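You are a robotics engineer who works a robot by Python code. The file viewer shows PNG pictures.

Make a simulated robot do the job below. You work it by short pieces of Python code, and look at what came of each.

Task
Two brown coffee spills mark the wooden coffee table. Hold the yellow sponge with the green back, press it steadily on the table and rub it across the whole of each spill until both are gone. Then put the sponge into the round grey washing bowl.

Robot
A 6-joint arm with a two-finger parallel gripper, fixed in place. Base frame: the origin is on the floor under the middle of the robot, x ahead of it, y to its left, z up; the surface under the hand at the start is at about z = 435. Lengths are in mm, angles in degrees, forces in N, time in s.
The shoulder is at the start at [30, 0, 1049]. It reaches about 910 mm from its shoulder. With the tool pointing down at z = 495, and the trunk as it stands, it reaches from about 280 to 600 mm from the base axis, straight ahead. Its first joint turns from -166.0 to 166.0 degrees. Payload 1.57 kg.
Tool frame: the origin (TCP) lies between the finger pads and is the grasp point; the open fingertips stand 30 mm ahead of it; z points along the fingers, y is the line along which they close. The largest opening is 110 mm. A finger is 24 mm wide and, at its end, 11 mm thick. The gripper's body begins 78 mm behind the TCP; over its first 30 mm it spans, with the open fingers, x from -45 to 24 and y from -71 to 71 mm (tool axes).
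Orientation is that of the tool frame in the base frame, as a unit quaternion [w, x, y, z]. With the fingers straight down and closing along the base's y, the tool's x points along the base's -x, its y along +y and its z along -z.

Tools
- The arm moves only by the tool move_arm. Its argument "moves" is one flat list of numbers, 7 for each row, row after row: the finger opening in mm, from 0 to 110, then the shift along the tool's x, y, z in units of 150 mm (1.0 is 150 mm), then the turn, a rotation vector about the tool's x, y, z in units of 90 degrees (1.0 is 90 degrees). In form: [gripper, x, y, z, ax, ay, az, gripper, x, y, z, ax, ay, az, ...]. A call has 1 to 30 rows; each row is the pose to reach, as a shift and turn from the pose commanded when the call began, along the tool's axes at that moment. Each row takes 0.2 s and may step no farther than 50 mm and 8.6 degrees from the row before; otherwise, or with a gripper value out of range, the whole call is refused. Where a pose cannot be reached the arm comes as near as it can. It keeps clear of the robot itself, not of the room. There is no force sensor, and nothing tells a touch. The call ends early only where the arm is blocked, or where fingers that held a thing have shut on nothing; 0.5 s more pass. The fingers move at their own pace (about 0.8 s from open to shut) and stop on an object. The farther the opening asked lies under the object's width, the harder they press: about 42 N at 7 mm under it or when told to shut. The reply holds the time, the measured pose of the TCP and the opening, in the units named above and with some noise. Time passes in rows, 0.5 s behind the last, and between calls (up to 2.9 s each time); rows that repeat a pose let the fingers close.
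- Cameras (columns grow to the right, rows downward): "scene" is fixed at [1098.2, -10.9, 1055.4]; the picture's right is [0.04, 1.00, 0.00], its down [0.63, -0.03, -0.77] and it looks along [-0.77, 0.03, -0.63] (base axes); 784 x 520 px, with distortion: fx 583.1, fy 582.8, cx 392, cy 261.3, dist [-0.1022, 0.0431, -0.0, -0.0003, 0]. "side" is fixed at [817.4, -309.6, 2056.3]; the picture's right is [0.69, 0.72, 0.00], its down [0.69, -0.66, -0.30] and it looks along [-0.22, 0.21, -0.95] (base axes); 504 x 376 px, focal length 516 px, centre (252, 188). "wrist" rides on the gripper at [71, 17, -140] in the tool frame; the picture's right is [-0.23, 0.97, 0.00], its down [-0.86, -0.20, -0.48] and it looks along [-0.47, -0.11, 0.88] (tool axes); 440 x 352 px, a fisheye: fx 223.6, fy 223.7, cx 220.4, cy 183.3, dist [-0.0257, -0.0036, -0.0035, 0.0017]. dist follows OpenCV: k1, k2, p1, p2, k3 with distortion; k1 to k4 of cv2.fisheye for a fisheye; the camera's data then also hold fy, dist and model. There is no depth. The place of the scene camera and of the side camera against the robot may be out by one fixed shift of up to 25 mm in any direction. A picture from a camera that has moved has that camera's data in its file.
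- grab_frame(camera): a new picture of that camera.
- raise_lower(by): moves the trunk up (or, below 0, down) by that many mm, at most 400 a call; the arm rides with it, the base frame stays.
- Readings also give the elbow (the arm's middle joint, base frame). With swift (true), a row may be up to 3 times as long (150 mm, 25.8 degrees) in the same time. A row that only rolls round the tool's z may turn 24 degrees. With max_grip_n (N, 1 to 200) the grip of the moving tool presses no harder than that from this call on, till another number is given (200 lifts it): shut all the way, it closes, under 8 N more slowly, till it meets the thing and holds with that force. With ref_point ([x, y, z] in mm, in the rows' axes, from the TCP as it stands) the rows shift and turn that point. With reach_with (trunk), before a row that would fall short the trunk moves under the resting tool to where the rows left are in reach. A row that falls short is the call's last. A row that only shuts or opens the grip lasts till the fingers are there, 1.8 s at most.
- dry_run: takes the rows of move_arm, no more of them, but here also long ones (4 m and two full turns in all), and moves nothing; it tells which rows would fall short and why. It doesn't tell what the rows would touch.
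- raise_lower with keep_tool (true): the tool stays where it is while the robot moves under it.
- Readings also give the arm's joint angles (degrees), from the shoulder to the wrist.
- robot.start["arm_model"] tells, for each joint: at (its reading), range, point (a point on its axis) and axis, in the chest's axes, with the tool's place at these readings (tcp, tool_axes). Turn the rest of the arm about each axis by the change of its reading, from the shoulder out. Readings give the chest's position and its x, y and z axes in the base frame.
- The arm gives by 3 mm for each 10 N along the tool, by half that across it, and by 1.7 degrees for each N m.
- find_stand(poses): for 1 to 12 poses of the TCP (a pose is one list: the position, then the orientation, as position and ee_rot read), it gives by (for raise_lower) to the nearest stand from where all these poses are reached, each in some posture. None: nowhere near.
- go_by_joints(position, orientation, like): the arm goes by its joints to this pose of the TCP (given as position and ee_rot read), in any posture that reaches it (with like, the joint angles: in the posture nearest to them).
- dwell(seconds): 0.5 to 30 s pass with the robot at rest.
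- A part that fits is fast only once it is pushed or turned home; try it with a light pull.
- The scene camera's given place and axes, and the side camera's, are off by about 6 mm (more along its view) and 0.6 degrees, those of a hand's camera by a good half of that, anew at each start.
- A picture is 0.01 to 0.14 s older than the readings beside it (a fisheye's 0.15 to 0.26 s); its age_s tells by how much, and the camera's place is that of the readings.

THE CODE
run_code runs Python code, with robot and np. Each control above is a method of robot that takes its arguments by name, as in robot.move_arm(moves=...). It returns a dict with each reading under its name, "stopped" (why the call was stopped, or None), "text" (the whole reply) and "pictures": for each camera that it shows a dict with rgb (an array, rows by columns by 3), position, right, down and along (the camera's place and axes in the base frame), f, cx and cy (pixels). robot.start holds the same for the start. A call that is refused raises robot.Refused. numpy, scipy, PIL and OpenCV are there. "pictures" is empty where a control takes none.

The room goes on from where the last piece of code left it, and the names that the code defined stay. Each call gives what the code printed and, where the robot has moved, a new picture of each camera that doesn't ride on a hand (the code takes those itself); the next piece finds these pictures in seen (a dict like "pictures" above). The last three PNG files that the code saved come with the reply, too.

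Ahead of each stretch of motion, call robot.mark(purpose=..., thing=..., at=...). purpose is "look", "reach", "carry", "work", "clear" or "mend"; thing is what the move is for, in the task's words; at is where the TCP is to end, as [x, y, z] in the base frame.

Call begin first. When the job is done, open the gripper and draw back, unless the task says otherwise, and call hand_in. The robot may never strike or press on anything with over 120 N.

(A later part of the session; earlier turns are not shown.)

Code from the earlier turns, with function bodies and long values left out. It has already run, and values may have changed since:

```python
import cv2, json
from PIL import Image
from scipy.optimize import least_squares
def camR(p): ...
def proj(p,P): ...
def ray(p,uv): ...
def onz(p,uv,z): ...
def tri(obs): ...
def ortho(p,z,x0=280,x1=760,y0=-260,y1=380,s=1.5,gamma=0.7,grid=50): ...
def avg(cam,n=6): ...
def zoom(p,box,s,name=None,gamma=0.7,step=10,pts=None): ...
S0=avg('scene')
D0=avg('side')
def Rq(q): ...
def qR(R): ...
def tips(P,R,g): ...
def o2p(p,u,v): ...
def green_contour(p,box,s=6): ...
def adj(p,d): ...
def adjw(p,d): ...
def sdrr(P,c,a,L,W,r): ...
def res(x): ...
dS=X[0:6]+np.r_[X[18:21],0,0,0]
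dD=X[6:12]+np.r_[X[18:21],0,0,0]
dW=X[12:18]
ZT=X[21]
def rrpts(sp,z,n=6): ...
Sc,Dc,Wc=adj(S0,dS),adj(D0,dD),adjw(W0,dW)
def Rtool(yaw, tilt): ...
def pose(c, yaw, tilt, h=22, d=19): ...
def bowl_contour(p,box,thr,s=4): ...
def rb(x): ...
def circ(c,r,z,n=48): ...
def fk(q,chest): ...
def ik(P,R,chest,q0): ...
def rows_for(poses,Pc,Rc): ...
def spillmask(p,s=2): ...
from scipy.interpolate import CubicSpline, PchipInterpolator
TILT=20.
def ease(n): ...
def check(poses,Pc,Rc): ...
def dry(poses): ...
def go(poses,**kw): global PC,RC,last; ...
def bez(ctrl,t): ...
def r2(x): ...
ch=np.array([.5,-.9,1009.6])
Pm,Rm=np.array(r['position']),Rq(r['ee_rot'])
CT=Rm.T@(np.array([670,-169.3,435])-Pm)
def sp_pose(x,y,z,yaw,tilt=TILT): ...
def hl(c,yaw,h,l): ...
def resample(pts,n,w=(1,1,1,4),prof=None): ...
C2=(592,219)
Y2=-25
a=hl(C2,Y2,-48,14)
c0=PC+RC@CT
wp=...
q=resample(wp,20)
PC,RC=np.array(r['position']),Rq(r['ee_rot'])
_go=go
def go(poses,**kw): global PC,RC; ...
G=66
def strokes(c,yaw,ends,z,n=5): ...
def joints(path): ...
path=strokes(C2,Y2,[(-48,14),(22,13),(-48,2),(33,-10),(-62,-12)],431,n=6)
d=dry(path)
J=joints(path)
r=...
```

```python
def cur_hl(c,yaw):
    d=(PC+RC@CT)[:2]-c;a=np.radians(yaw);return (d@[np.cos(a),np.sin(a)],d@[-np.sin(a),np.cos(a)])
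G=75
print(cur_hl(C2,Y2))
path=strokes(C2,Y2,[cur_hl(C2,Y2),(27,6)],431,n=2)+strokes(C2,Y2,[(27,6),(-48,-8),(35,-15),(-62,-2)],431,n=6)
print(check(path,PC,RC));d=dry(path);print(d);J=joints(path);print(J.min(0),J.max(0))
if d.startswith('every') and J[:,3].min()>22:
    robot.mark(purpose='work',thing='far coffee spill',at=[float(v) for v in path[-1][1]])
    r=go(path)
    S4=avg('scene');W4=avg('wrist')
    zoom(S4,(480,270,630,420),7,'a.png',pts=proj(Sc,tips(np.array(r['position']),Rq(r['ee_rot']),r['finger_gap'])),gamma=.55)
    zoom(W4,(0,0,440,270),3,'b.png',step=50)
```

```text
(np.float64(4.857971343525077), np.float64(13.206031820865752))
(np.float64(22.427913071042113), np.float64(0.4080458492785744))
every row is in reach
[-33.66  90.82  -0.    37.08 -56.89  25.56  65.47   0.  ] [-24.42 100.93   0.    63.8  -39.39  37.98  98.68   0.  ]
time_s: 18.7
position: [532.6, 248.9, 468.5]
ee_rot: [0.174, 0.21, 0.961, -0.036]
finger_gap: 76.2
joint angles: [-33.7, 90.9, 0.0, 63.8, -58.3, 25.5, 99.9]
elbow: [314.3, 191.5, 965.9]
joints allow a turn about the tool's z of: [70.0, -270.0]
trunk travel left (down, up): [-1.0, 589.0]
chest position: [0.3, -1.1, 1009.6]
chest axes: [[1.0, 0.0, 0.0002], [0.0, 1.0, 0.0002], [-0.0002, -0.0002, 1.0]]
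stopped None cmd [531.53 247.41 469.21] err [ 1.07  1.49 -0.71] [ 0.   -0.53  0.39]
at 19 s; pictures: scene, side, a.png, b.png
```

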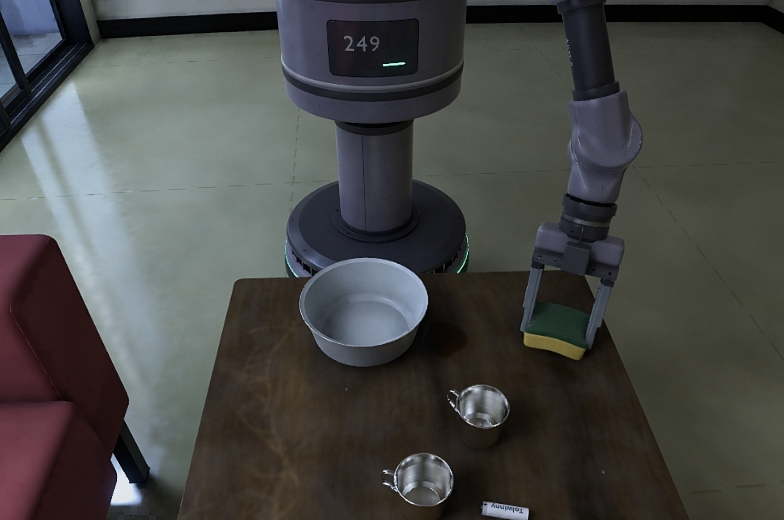

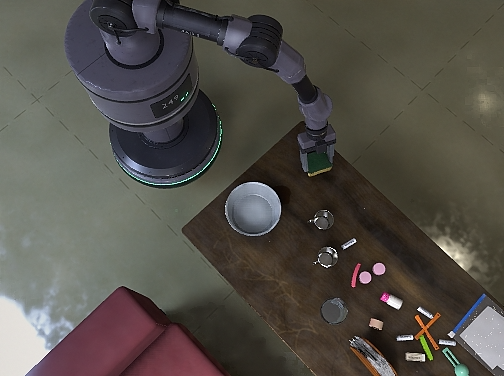

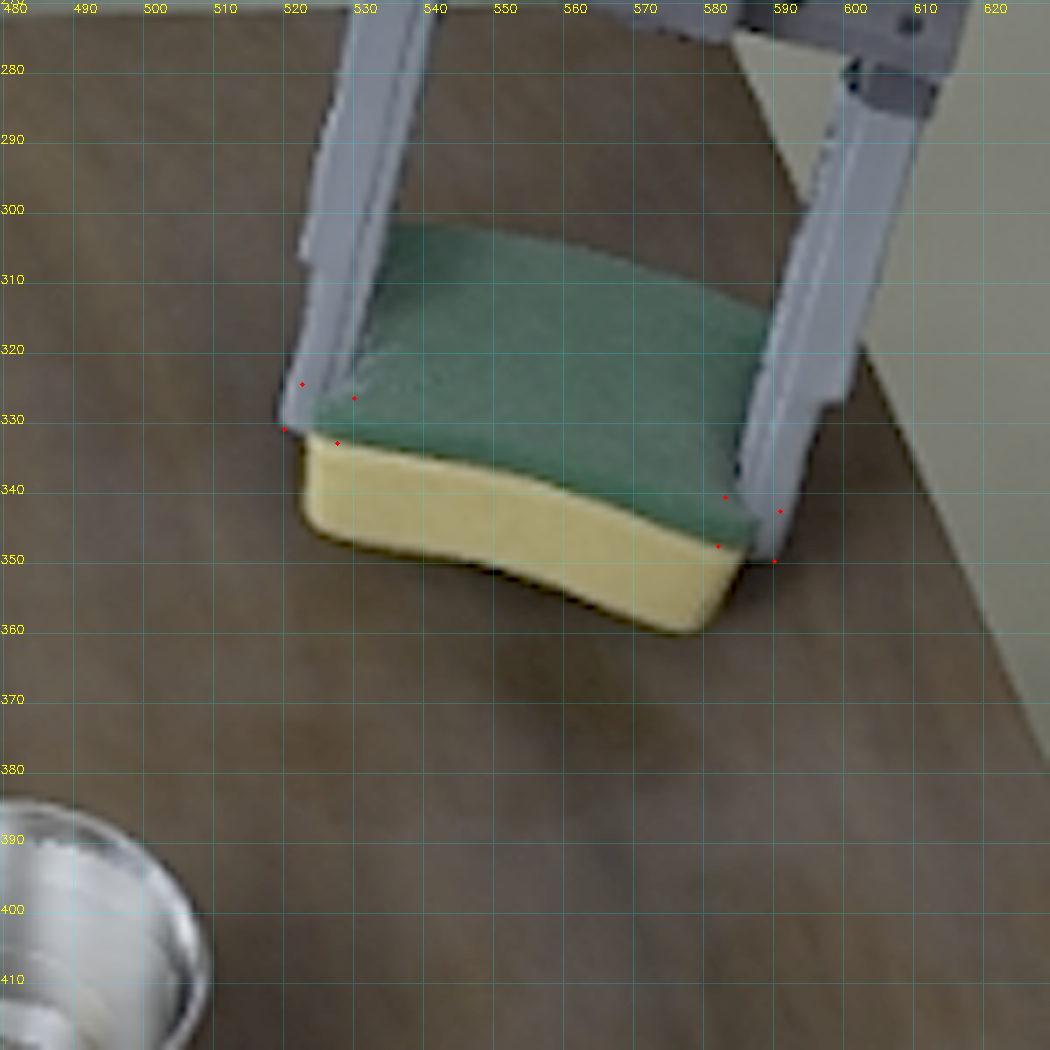

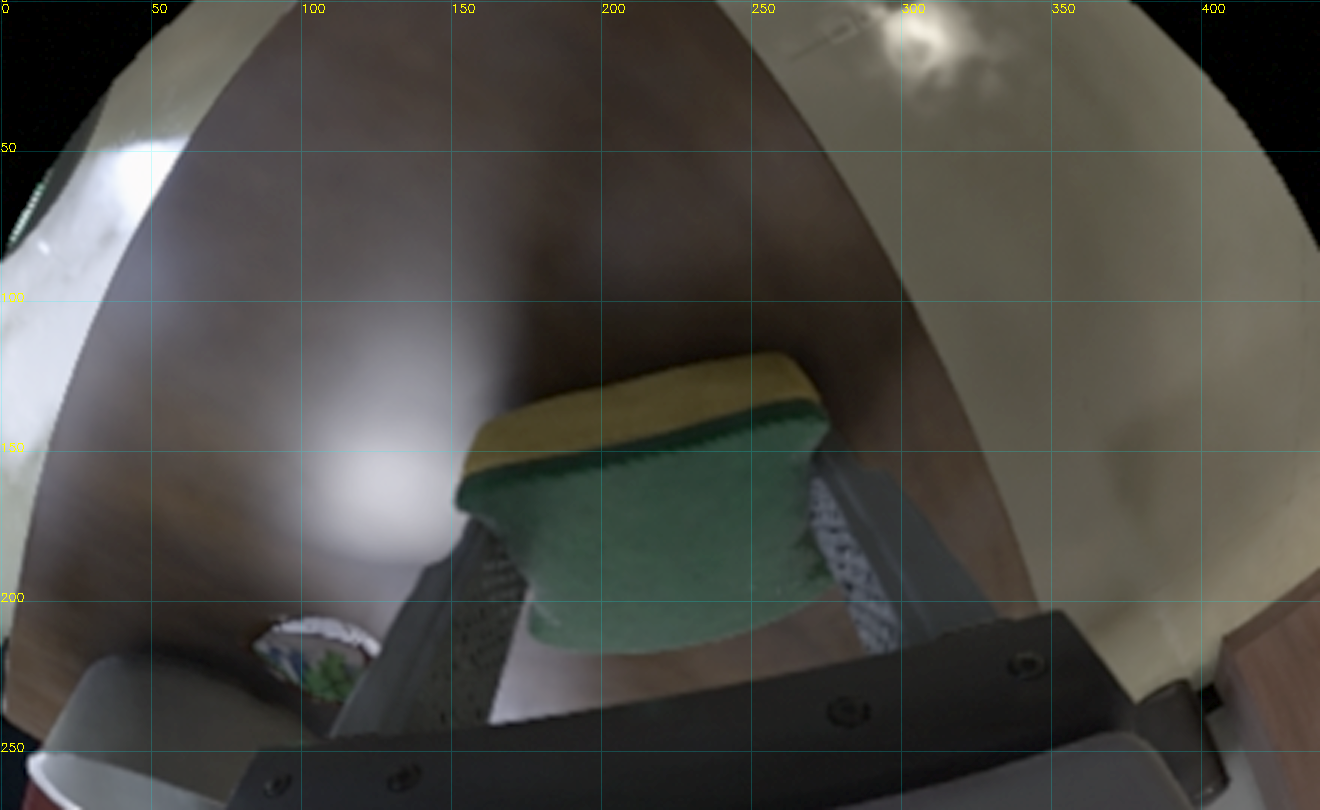

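```python
S4=avg('scene',12);D4=avg('side',12)
def enh(p,box=(450,760,0,330),s=2.2,gain=3.2):
    im=ortho(p,ZT,*box,s=s,gamma=1,grid=0).astype(float);return np.clip((im-8)*gain,0,255).astype(np.uint8)
Image.fromarray(np.hstack([enh(adj(S0,dS)),enh(adj(S4,dS))])).save('a.png')
Image.fromarray(np.hstack([enh(adj(D0,dD)),enh(adj(D4,dD))])).save('b.png')
Image.fromarray(ortho(adjw(W4,dW),ZT,450,760,0,330,s=3)).save('c.png')
```

```text
at 19 s; pictures: a.png, b.png, c.png
```

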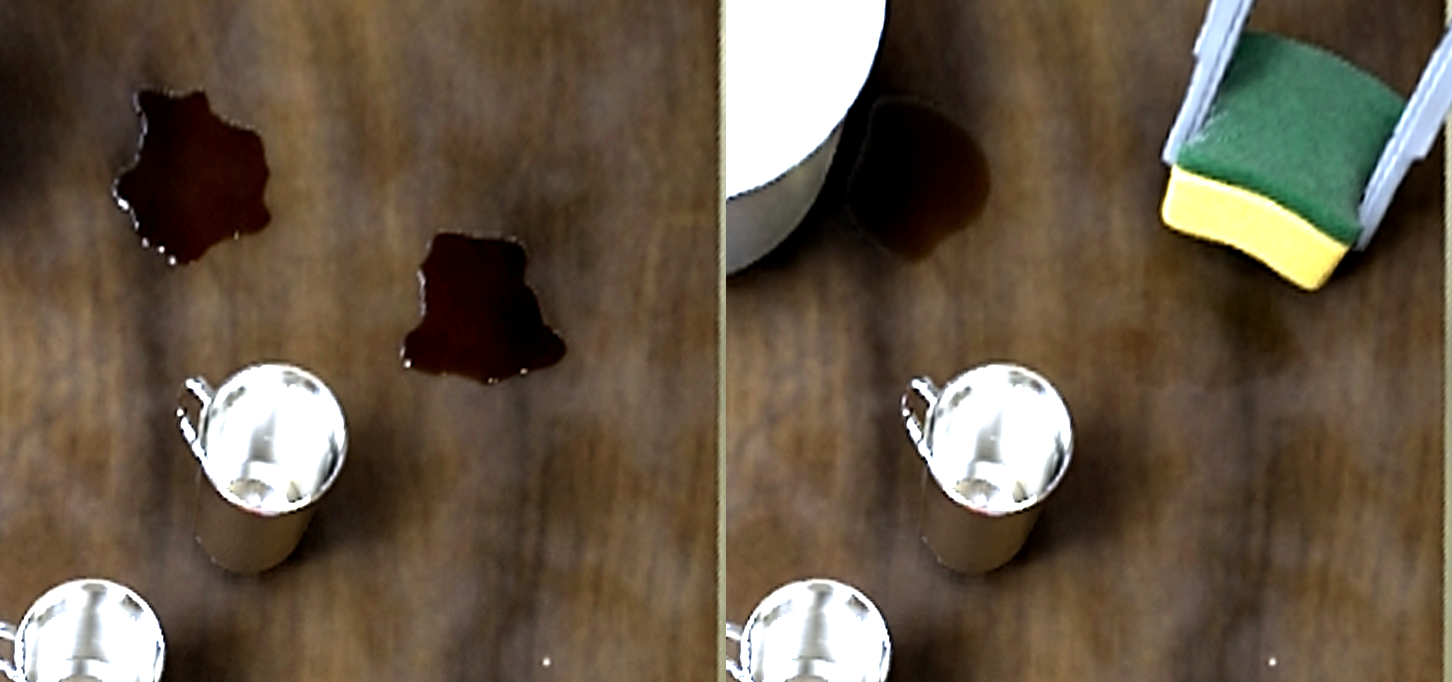

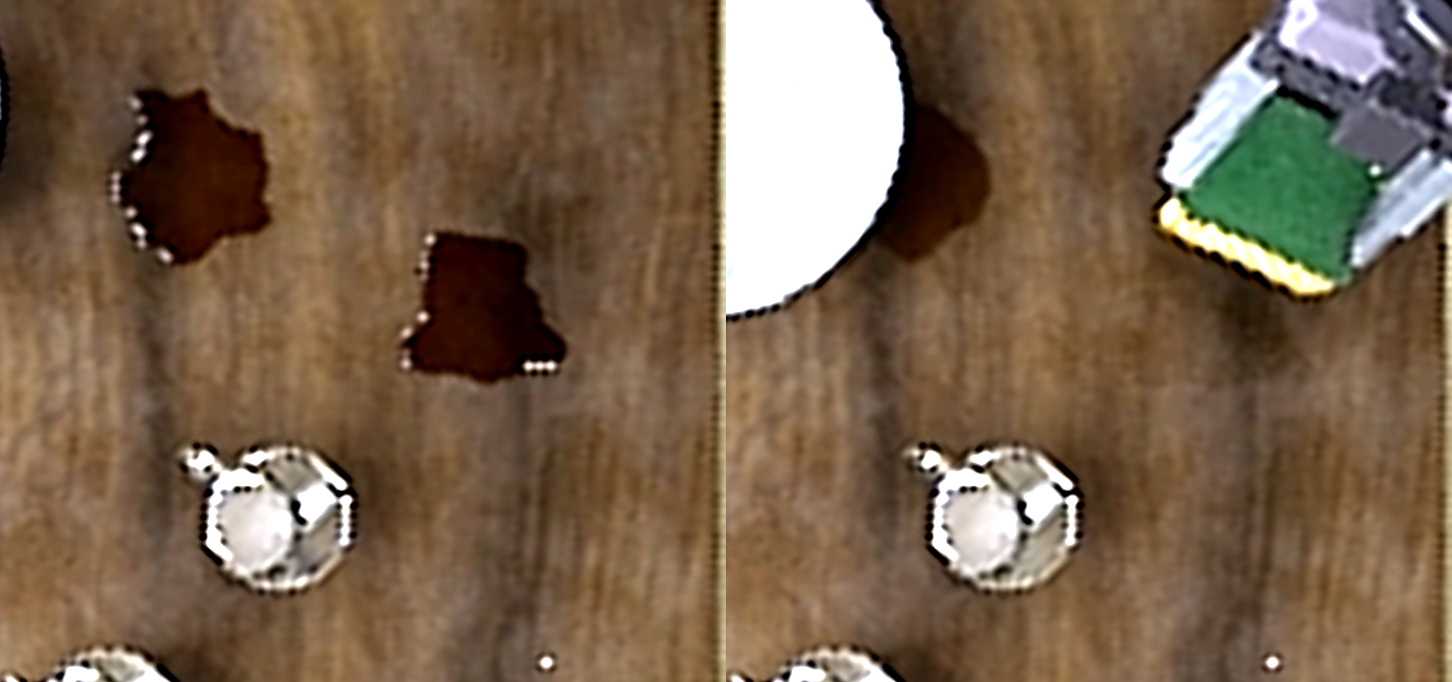

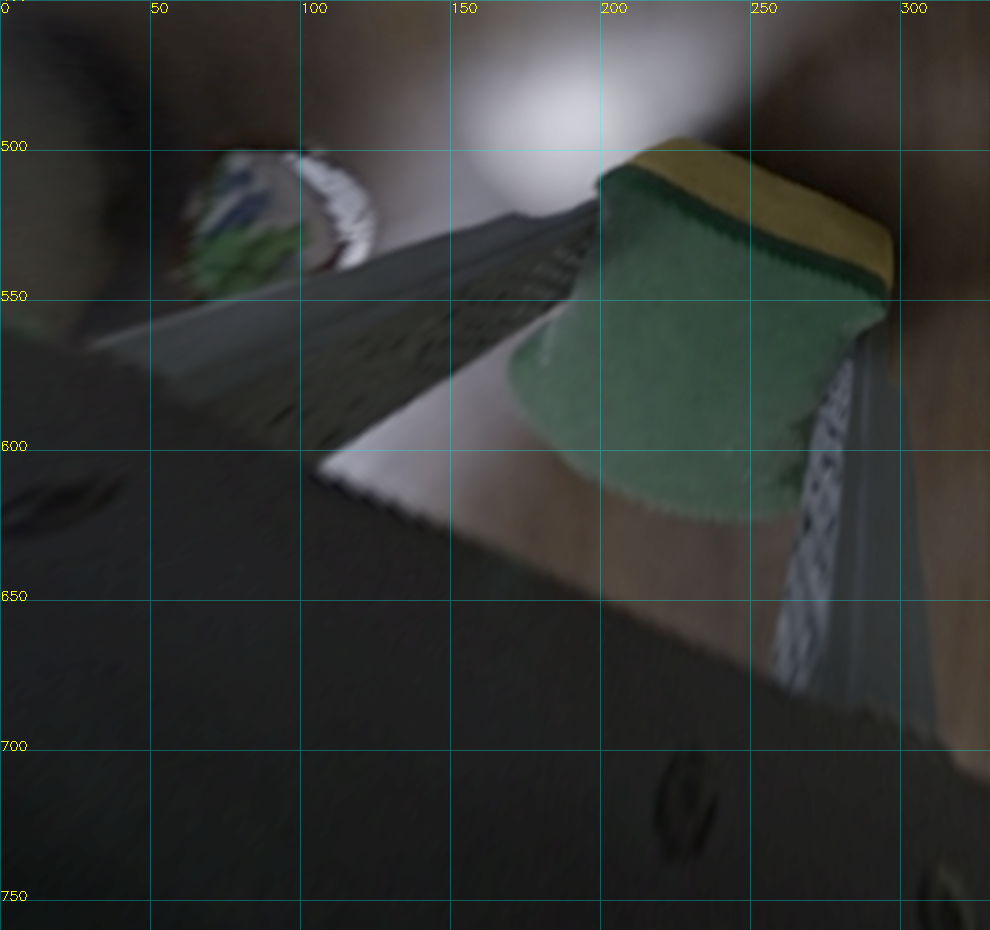

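```python
def strokes_xy(ends,n=6):
    out=[]
    for i,(a,b) in enumerate(zip(ends[:-1],ends[1:])):
        a=np.array(a,float);b=np.array(b,float)
        for t in ease(n if np.isscalar(n) else n[i]): out.append(sp_pose(*(a+(b-a)*t)))
    return out
c0=PC+RC@CT;ZW=430.5
path=strokes_xy([(*c0,-25),(622,232,ZW,-12),(545,236,ZW,-20),(632,196,ZW,-15),(c0[0],c0[1]-12,ZW,-25)],n=7)
print(check(path,PC,RC));d=dry(path);print(d);J=joints(path);print(J.min(0),J.max(0))
if d.startswith('every') and J[:,3].min()>22:
    robot.mark(purpose='work',thing='far coffee spill',at=[float(v) for v in path[-1][1]])
    r=go(path)
    S5=avg('scene',12);D5=avg('side',12)
    Image.fromarray(np.hstack([enh(adj(S4,dS)),enh(adj(S5,dS))])).save('a.png')
    Image.fromarray(np.hstack([enh(adj(D4,dD)),enh(adj(D5,dD))])).save('b.png')
```

```text
(np.float64(20.849982851151175), np.float64(2.633864820359776))
every row is in reach
[-33.11  90.2   -0.    39.15 -59.71  22.86  53.47   0.  ] [-23.21 100.12   0.    65.89 -35.6   31.94 101.41   0.  ]
time_s: 24.8
position: [532.0, 235.9, 469.1]
ee_rot: [0.17, 0.211, 0.962, -0.037]
finger_gap: 76.2
joint angles: [-32.4, 90.1, 0.0, 65.9, -60.2, 24.4, 101.5]
elbow: [320.0, 183.5, 971.6]
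joints allow a turn about the tool's z of: [70.0, -270.0]
trunk travel left (down, up): [-1.0, 589.0]
chest position: [0.4, -1.0, 1009.6]
chest axes: [[1.0, 0.0, 0.0001], [0.0, 1.0, 0.0001], [-0.0001, -0.0001, 1.0]]
stopped None cmd [531.53 235.41 468.71] err [0.47 0.49 0.39] [ 0.01 -0.05  0.26]
at 25 s; pictures: scene, side, a.png, b.png
```

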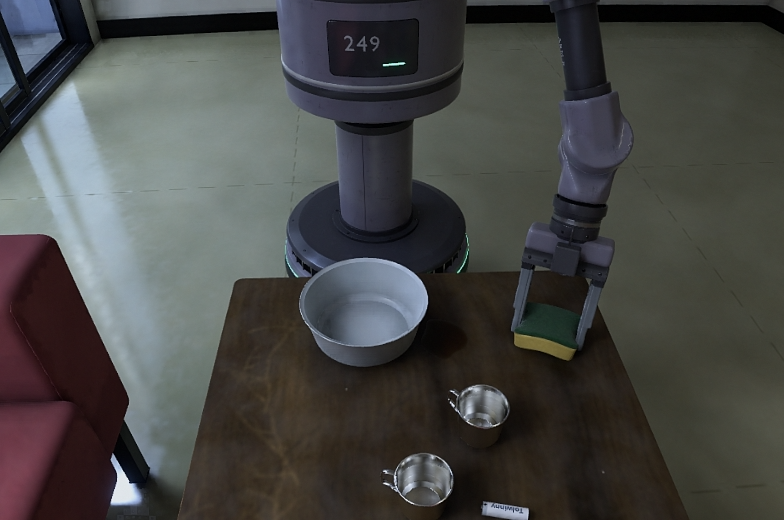

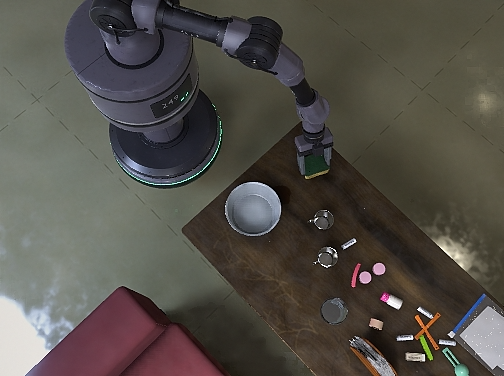

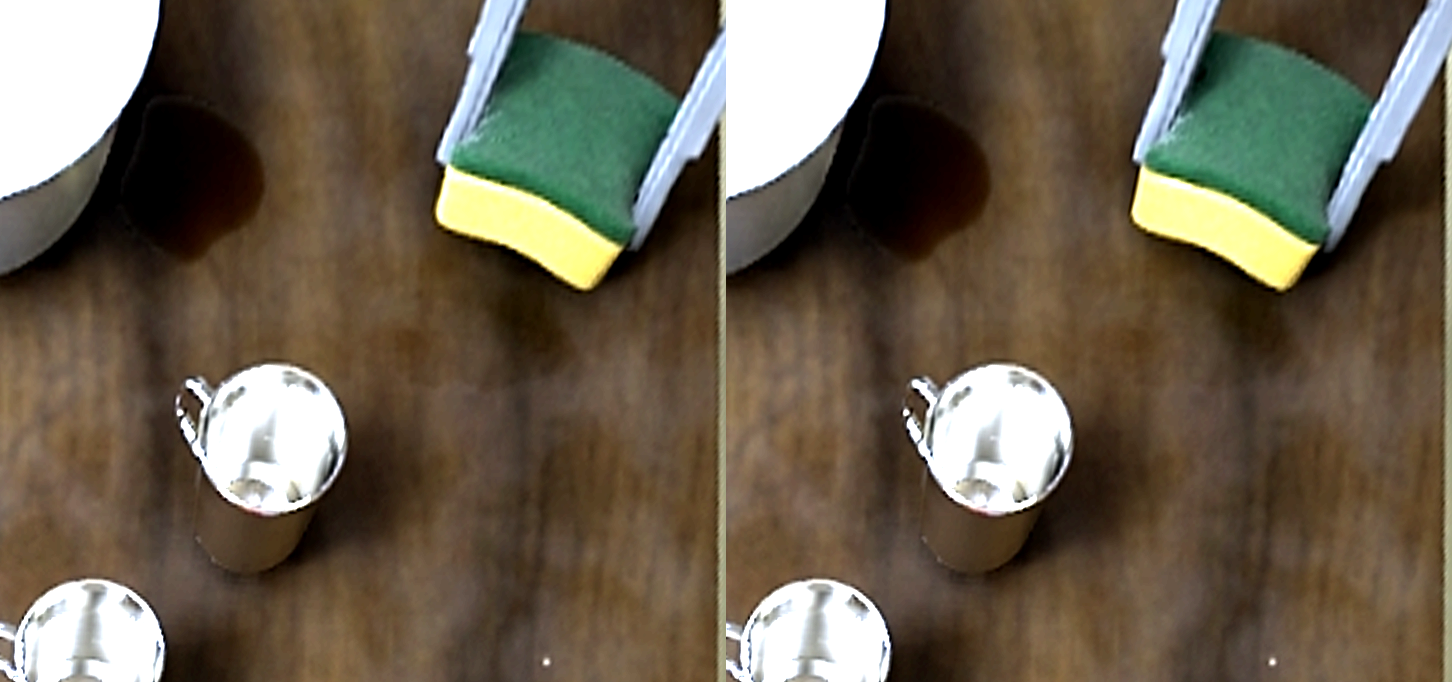

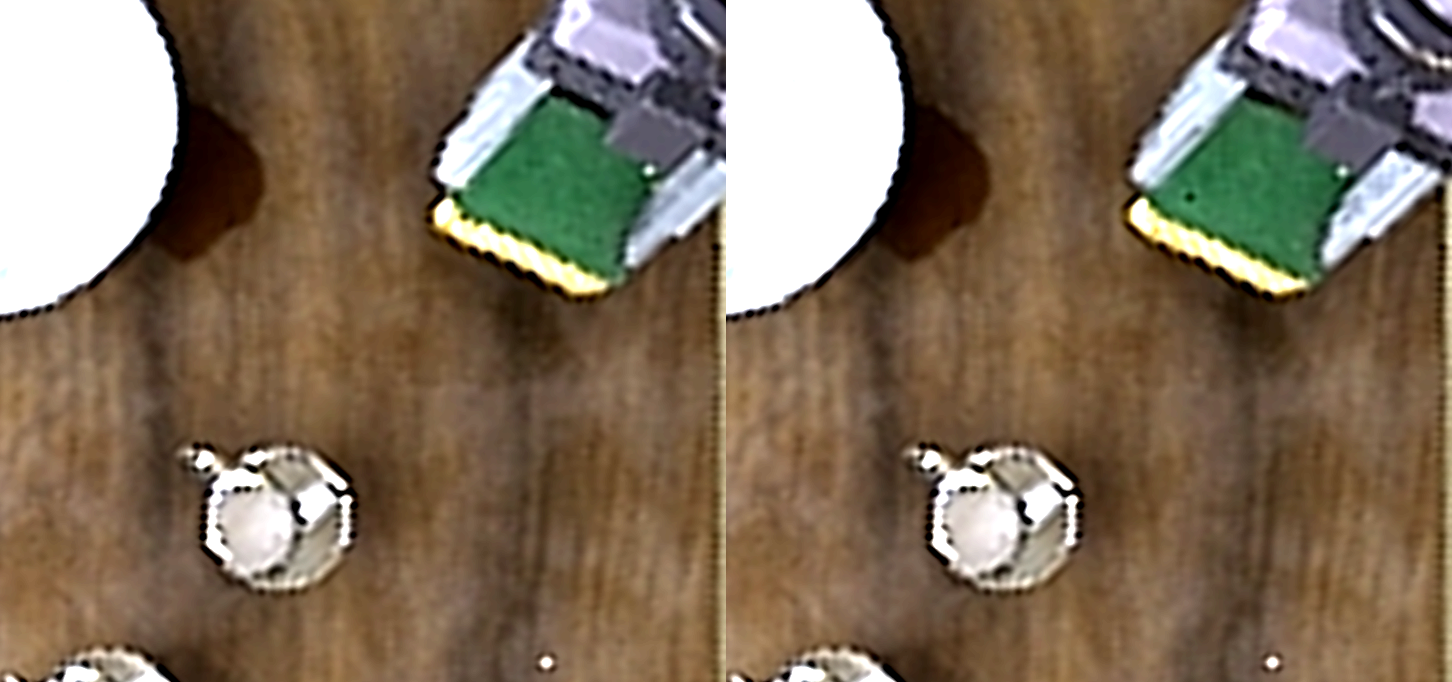

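```python
def ratio(p,q,d,box=(450,760,0,330),s=2.2,k=500):
    a=cv2.GaussianBlur(ortho(adj(p,d),ZT,*box,s=s,gamma=1,grid=0).astype(float),(0,0),3);b=cv2.GaussianBlur(ortho(adj(q,d),ZT,*box,s=s,gamma=1,grid=0).astype(float),(0,0),3)
    r=np.log((a+1)/(b+1));r-=np.median(r,axis=(0,1));return np.clip(128+k*r,0,255).astype(np.uint8)
Image.fromarray(np.hstack([ratio(S4,S5,dS),ratio(D4,D5,dD)])).save('a.png')
Image.fromarray(np.hstack([ratio(S5,S0,dS),ratio(D5,D0,dD)])).save('b.png')
def bowl_pos(D,S):
    bd=bowl_contour(D,(200,172,292,256),100);P=onz(adj(D,dD),bd,498)[:,:2]
    f=least_squares(lambda x:np.linalg.norm(P-x[:2],axis=1)-x[2],[512,-50,87],loss='soft_l1');return f.x,np.std(f.fun)
print(bowl_pos(D0,S0),bowl_pos(D5,S5))
B2=bowl_pos(D5,S5)[0]
zoom(S5,(295,250,485,380),7,'c.png',pts=proj(Sc,np.r_[circ(B2,87,499),circ(B2,76,465),circ(B2,71,447)]),gamma=.6)
```

```text
(array([ 509.52, -100.54,   87.47]), np.float64(0.43248312006694295)) (array([513.83, -23.16,  87.7 ]), np.float64(0.4926124036895721))
at 25 s; pictures: a.png, b.png, c.png
```

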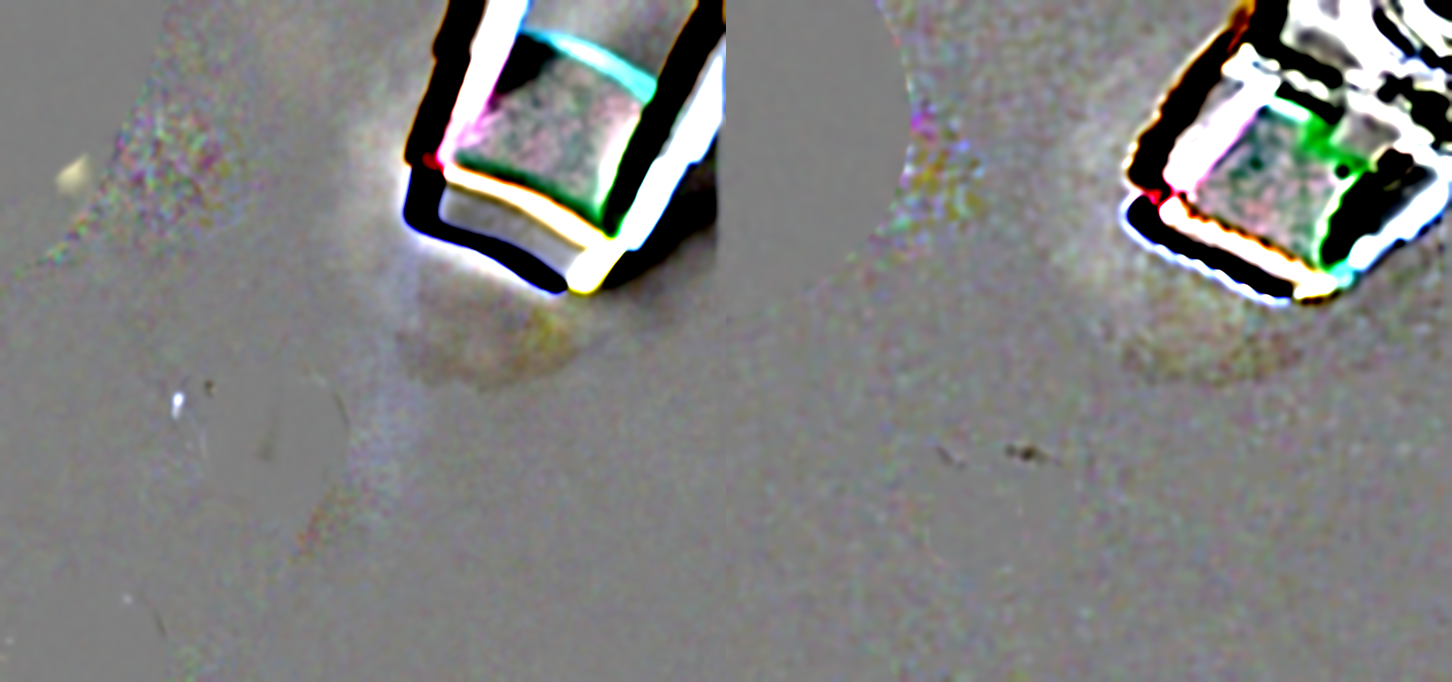

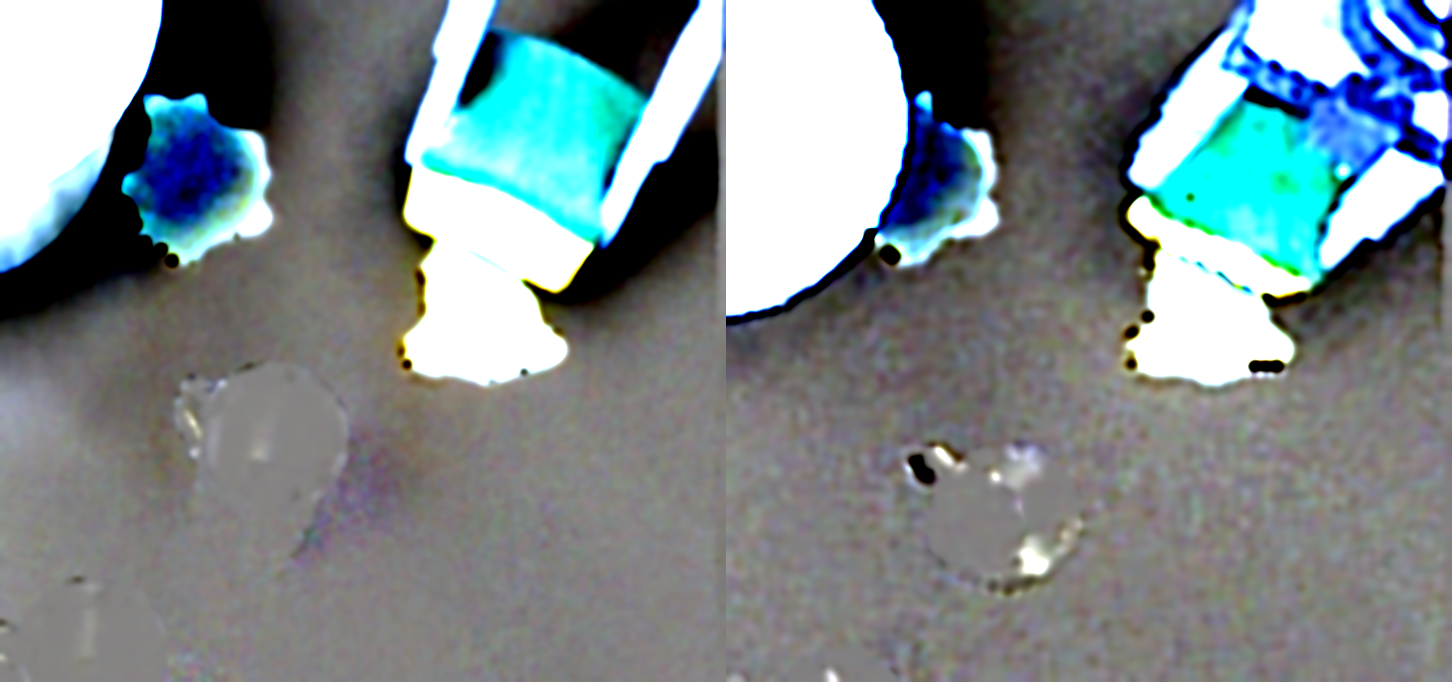

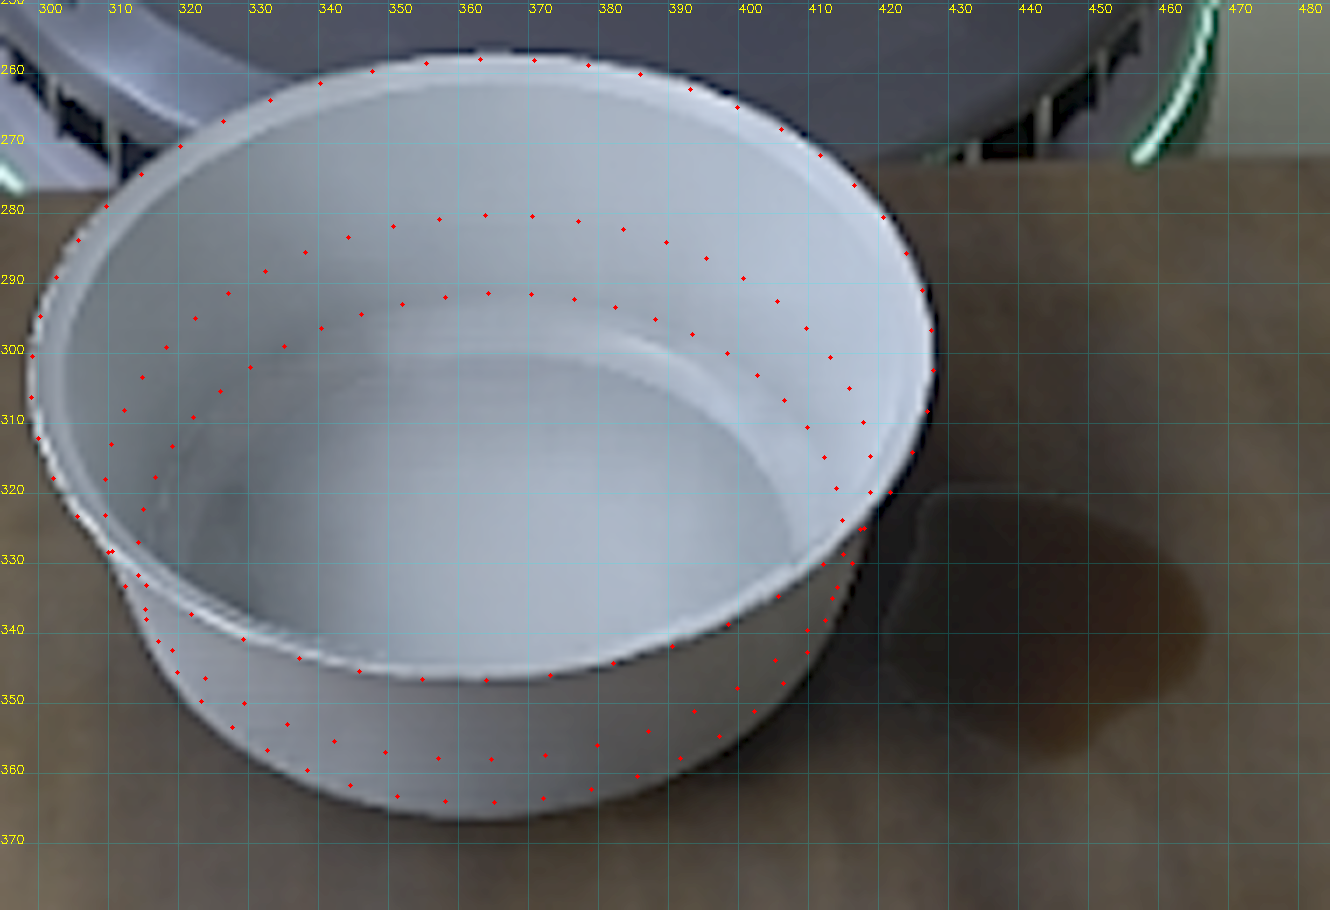

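```python
c0=PC+RC@CT;Y1=-88
path=[]
for t in ease(11):
    xy=c0[:2]+(np.array([524,160])-c0[:2])*t; z=ZW+22*np.sin(np.pi*t)**.5 if t<.999 else ZW
    path.append(sp_pose(*xy,z,-25+(Y1+25)*t))
p2=strokes_xy([(524,160,ZW,Y1),(520,74,ZW,Y1)],n=8)
print(check(path+p2,PC,RC));d=dry(path+p2);print(d);J=joints(path+p2);print(J.min(0),J.max(0))
if d.startswith('every') and J[:,3].min()>22 and check(path,PC,RC)[1]<8.5:
    robot.mark(purpose='carry',thing='yellow sponge to the near coffee spill',at=[float(v) for v in path[-1][1]])
    r=go(path)
    if not r['stopped']:
        robot.mark(purpose='work',thing='near coffee spill',at=[float(v) for v in p2[-1][1]])
        r=go(p2)
    S6=avg('scene',8);D6=avg('side',8);W6=avg('wrist')
    print(bowl_pos(D6,S6))
    zoom(S6,(280,240,500,385),6,'a.png',pts=proj(Sc,circ(B2,87,499)),gamma=.6)
    Image.fromarray(np.hstack([enh(adj(S6,dS)),enh(adj(D6,dD))])).save('b.png')
    zoom(W6,(0,0,440,270),3,'c.png',step=50)
```

```text
(np.float64(15.04528831007972), np.float64(8.156194290230896))
every row is in reach
[-32.5   88.08  -0.    47.15 -59.    25.3  102.43   0.  ] [-18.43  96.9    0.    67.06 -39.63  55.35 123.94   0.  ]
time_s: 27.3
position: [526.9, 166.7, 468.6]
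ee_rot: [0.126, 0.682, 0.71, -0.122]
finger_gap: 76.3
joint angles: [-26.7, 97.2, 0.0, 46.2, -39.7, 56.1, 118.1]
elbow: [331.3, 152.7, 927.5]
joints allow a turn about the tool's z of: [50.0, -290.0]
trunk travel left (down, up): [-1.0, 589.0]
chest position: [0.1, -1.0, 1009.7]
chest axes: [[1.0, 0.0, 0.0004], [0.0, 1.0, 0.0001], [-0.0004, -0.0001, 1.0]]
stopped None cmd [526.02 164.88 468.71] err [ 0.88  1.82 -0.11] [-0.2   0.07  0.29]
time_s: 29.2
position: [524.2, 79.8, 468.0]
ee_rot: [0.124, 0.683, 0.71, -0.12]
finger_gap: 76.1
joint angles: [-18.3, 91.4, 0.0, 62.1, -44.1, 43.0, 123.3]
elbow: [352.3, 109.2, 962.6]
joints allow a turn about the tool's z of: [50.0, -290.0]
trunk travel left (down, up): [-1.0, 589.0]
chest position: [0.3, -0.9, 1009.6]
chest axes: [[1.0, 0.0, 0.0002], [0.0, 1.0, 0.0001], [-0.0002, -0.0001, 1.0]]
stopped None cmd [522.02  78.88 468.71] err [ 2.18  0.92 -0.71] [0.13 0.06 0.21]
(array([514.71, -29.38,  87.59]), np.float64(0.40309271960662557))
at 29 s; pictures: scene, side, a.png, b.png, c.png
```

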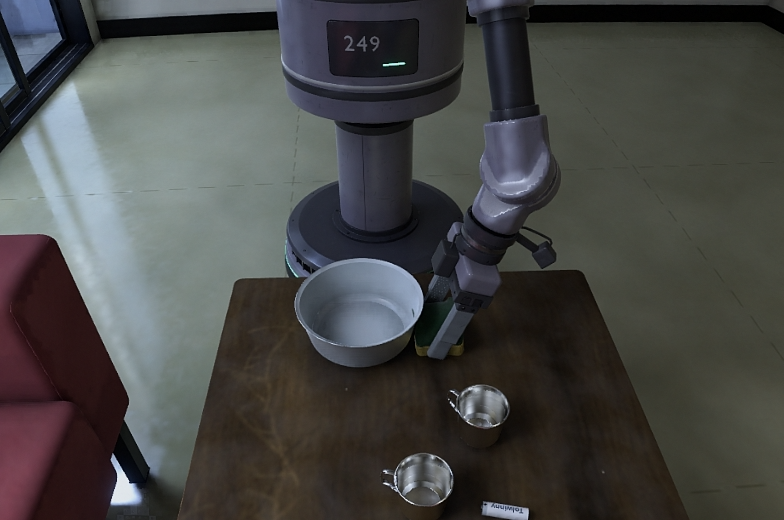

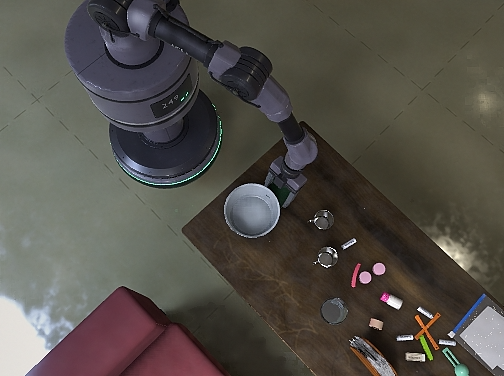

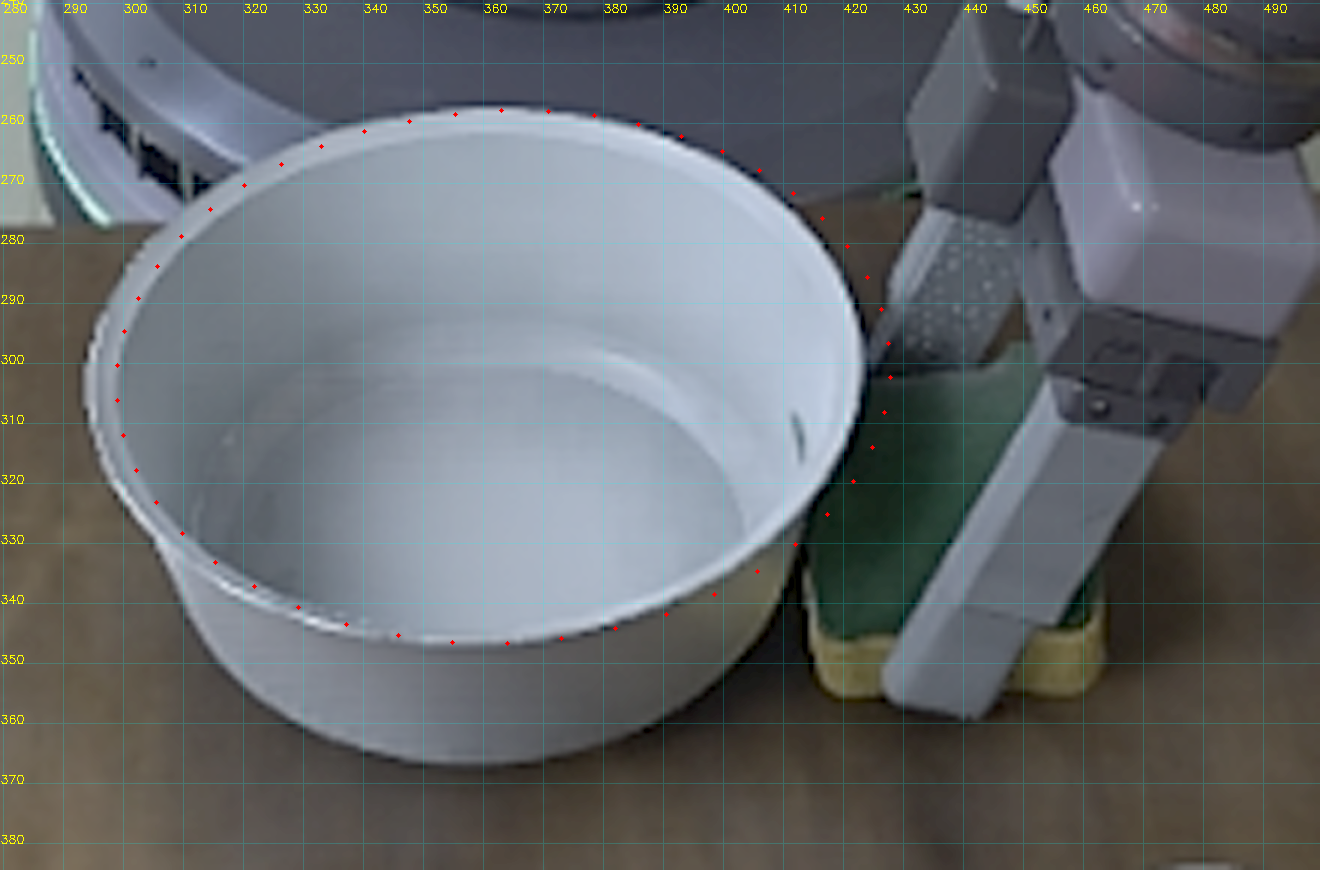

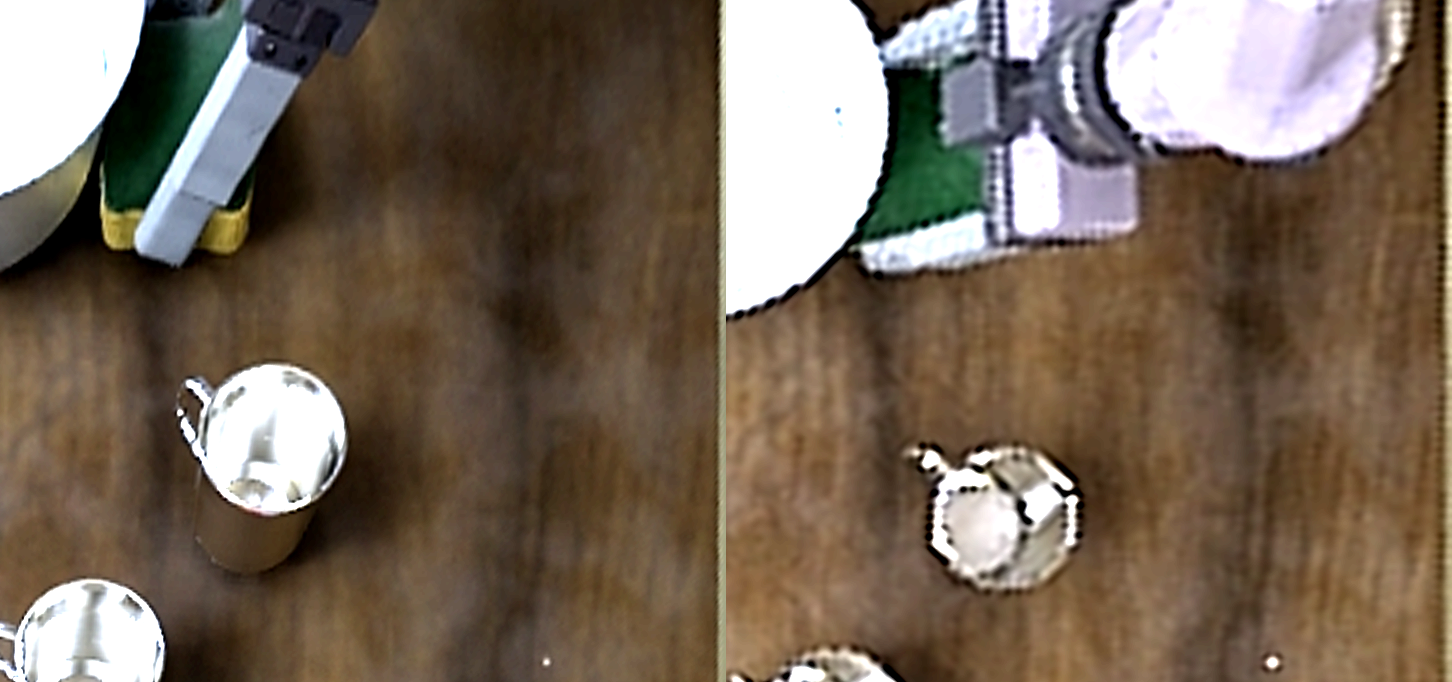

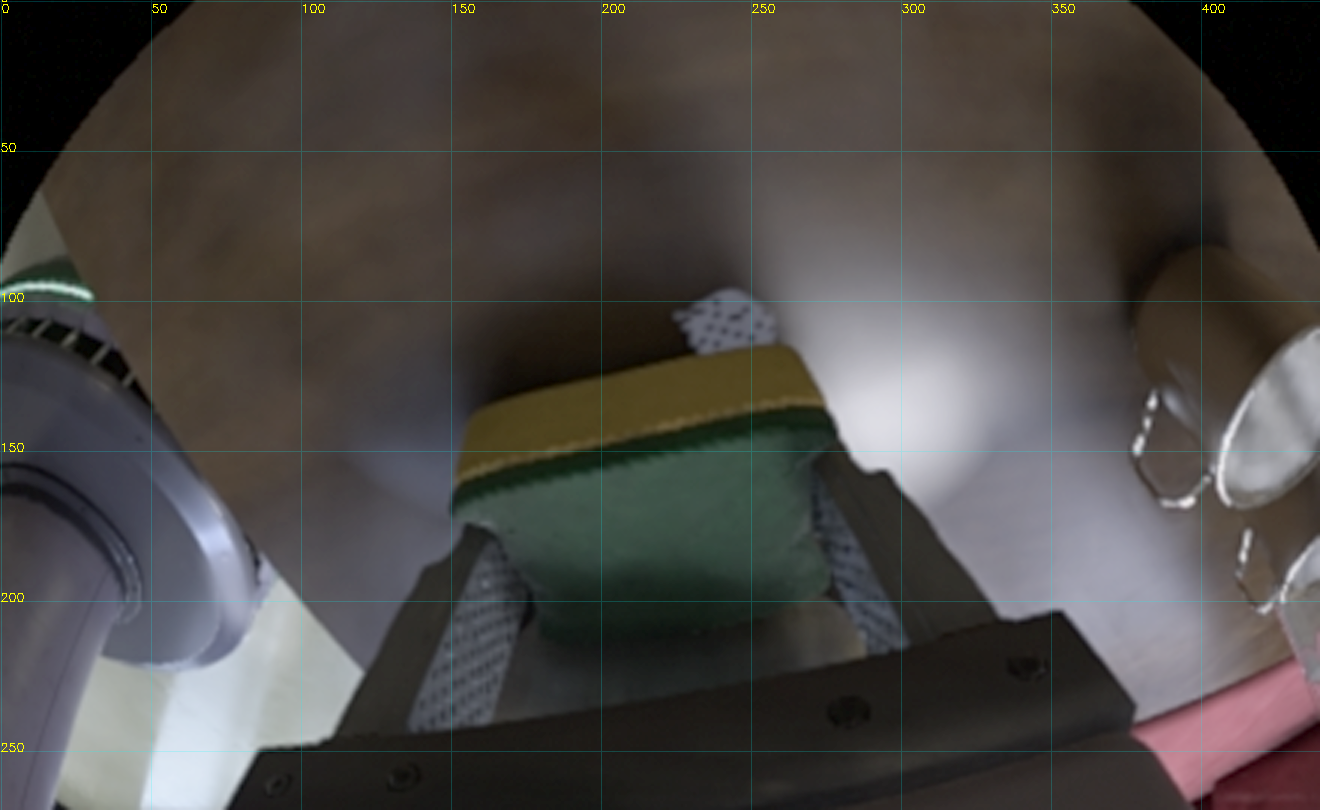

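```python
path=strokes_xy([(520,74,ZW,Y1),(517,42,ZW,Y1),(536,160,ZW,Y1)],n=[7,8])
print(check(path,PC,RC));d=dry(path);print(d);J=joints(path);print(J.min(0),J.max(0))
if d.startswith('every') and J[:,3].min()>22:
    robot.mark(purpose='work',thing='near coffee spill',at=[float(v) for v in path[-1][1]])
    r=go(path)
    S6=avg('scene',8);D6=avg('side',8);W6=avg('wrist')
    print(bowl_pos(D6,S6))
    zoom(S6,(260,240,560,385),5,'a.png',pts=proj(Sc,circ(B2,87,499)),gamma=.6)
    Image.fromarray(np.hstack([enh(adj(S6,dS),box=(420,660,-40,220),s=2.8,gain=4),enh(adj(D6,dD),box=(420,660,-40,220),s=2.8)])).save('b.png')
    zoom(W6,(0,0,440,270),3,'c.png',step=50)
```

```text
(np.float64(20.88684921389636), 0)
every row is in reach
[-26.25  89.99  -0.    41.19 -46.9   39.22 115.46   0.  ] [-15.08  99.28   0.    66.53 -39.64  59.09 125.66   0.  ]
time_s: 32.5
position: [538.7, 165.5, 468.3]
ee_rot: [0.126, 0.683, 0.709, -0.123]
finger_gap: 76.2
joint angles: [-26.3, 99.5, 0.0, 40.6, -40.0, 60.0, 114.9]
elbow: [326.0, 147.6, 914.9]
joints allow a turn about the tool's z of: [50.0, -280.0]
trunk travel left (down, up): [-1.0, 589.0]
chest position: [0.3, -0.9, 1009.6]
chest axes: [[1.0, 0.0, 0.0002], [0.0, 1.0, 0.0], [-0.0002, 0.0, 1.0]]
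stopped None cmd [538.02 164.88 468.71] err [ 0.68  0.62 -0.41] [-0.29  0.12  0.12]
(array([516.1 , -59.97,  87.52]), np.float64(0.5126301655511724))
at 33 s; pictures: scene, side, a.png, b.png, c.png
```

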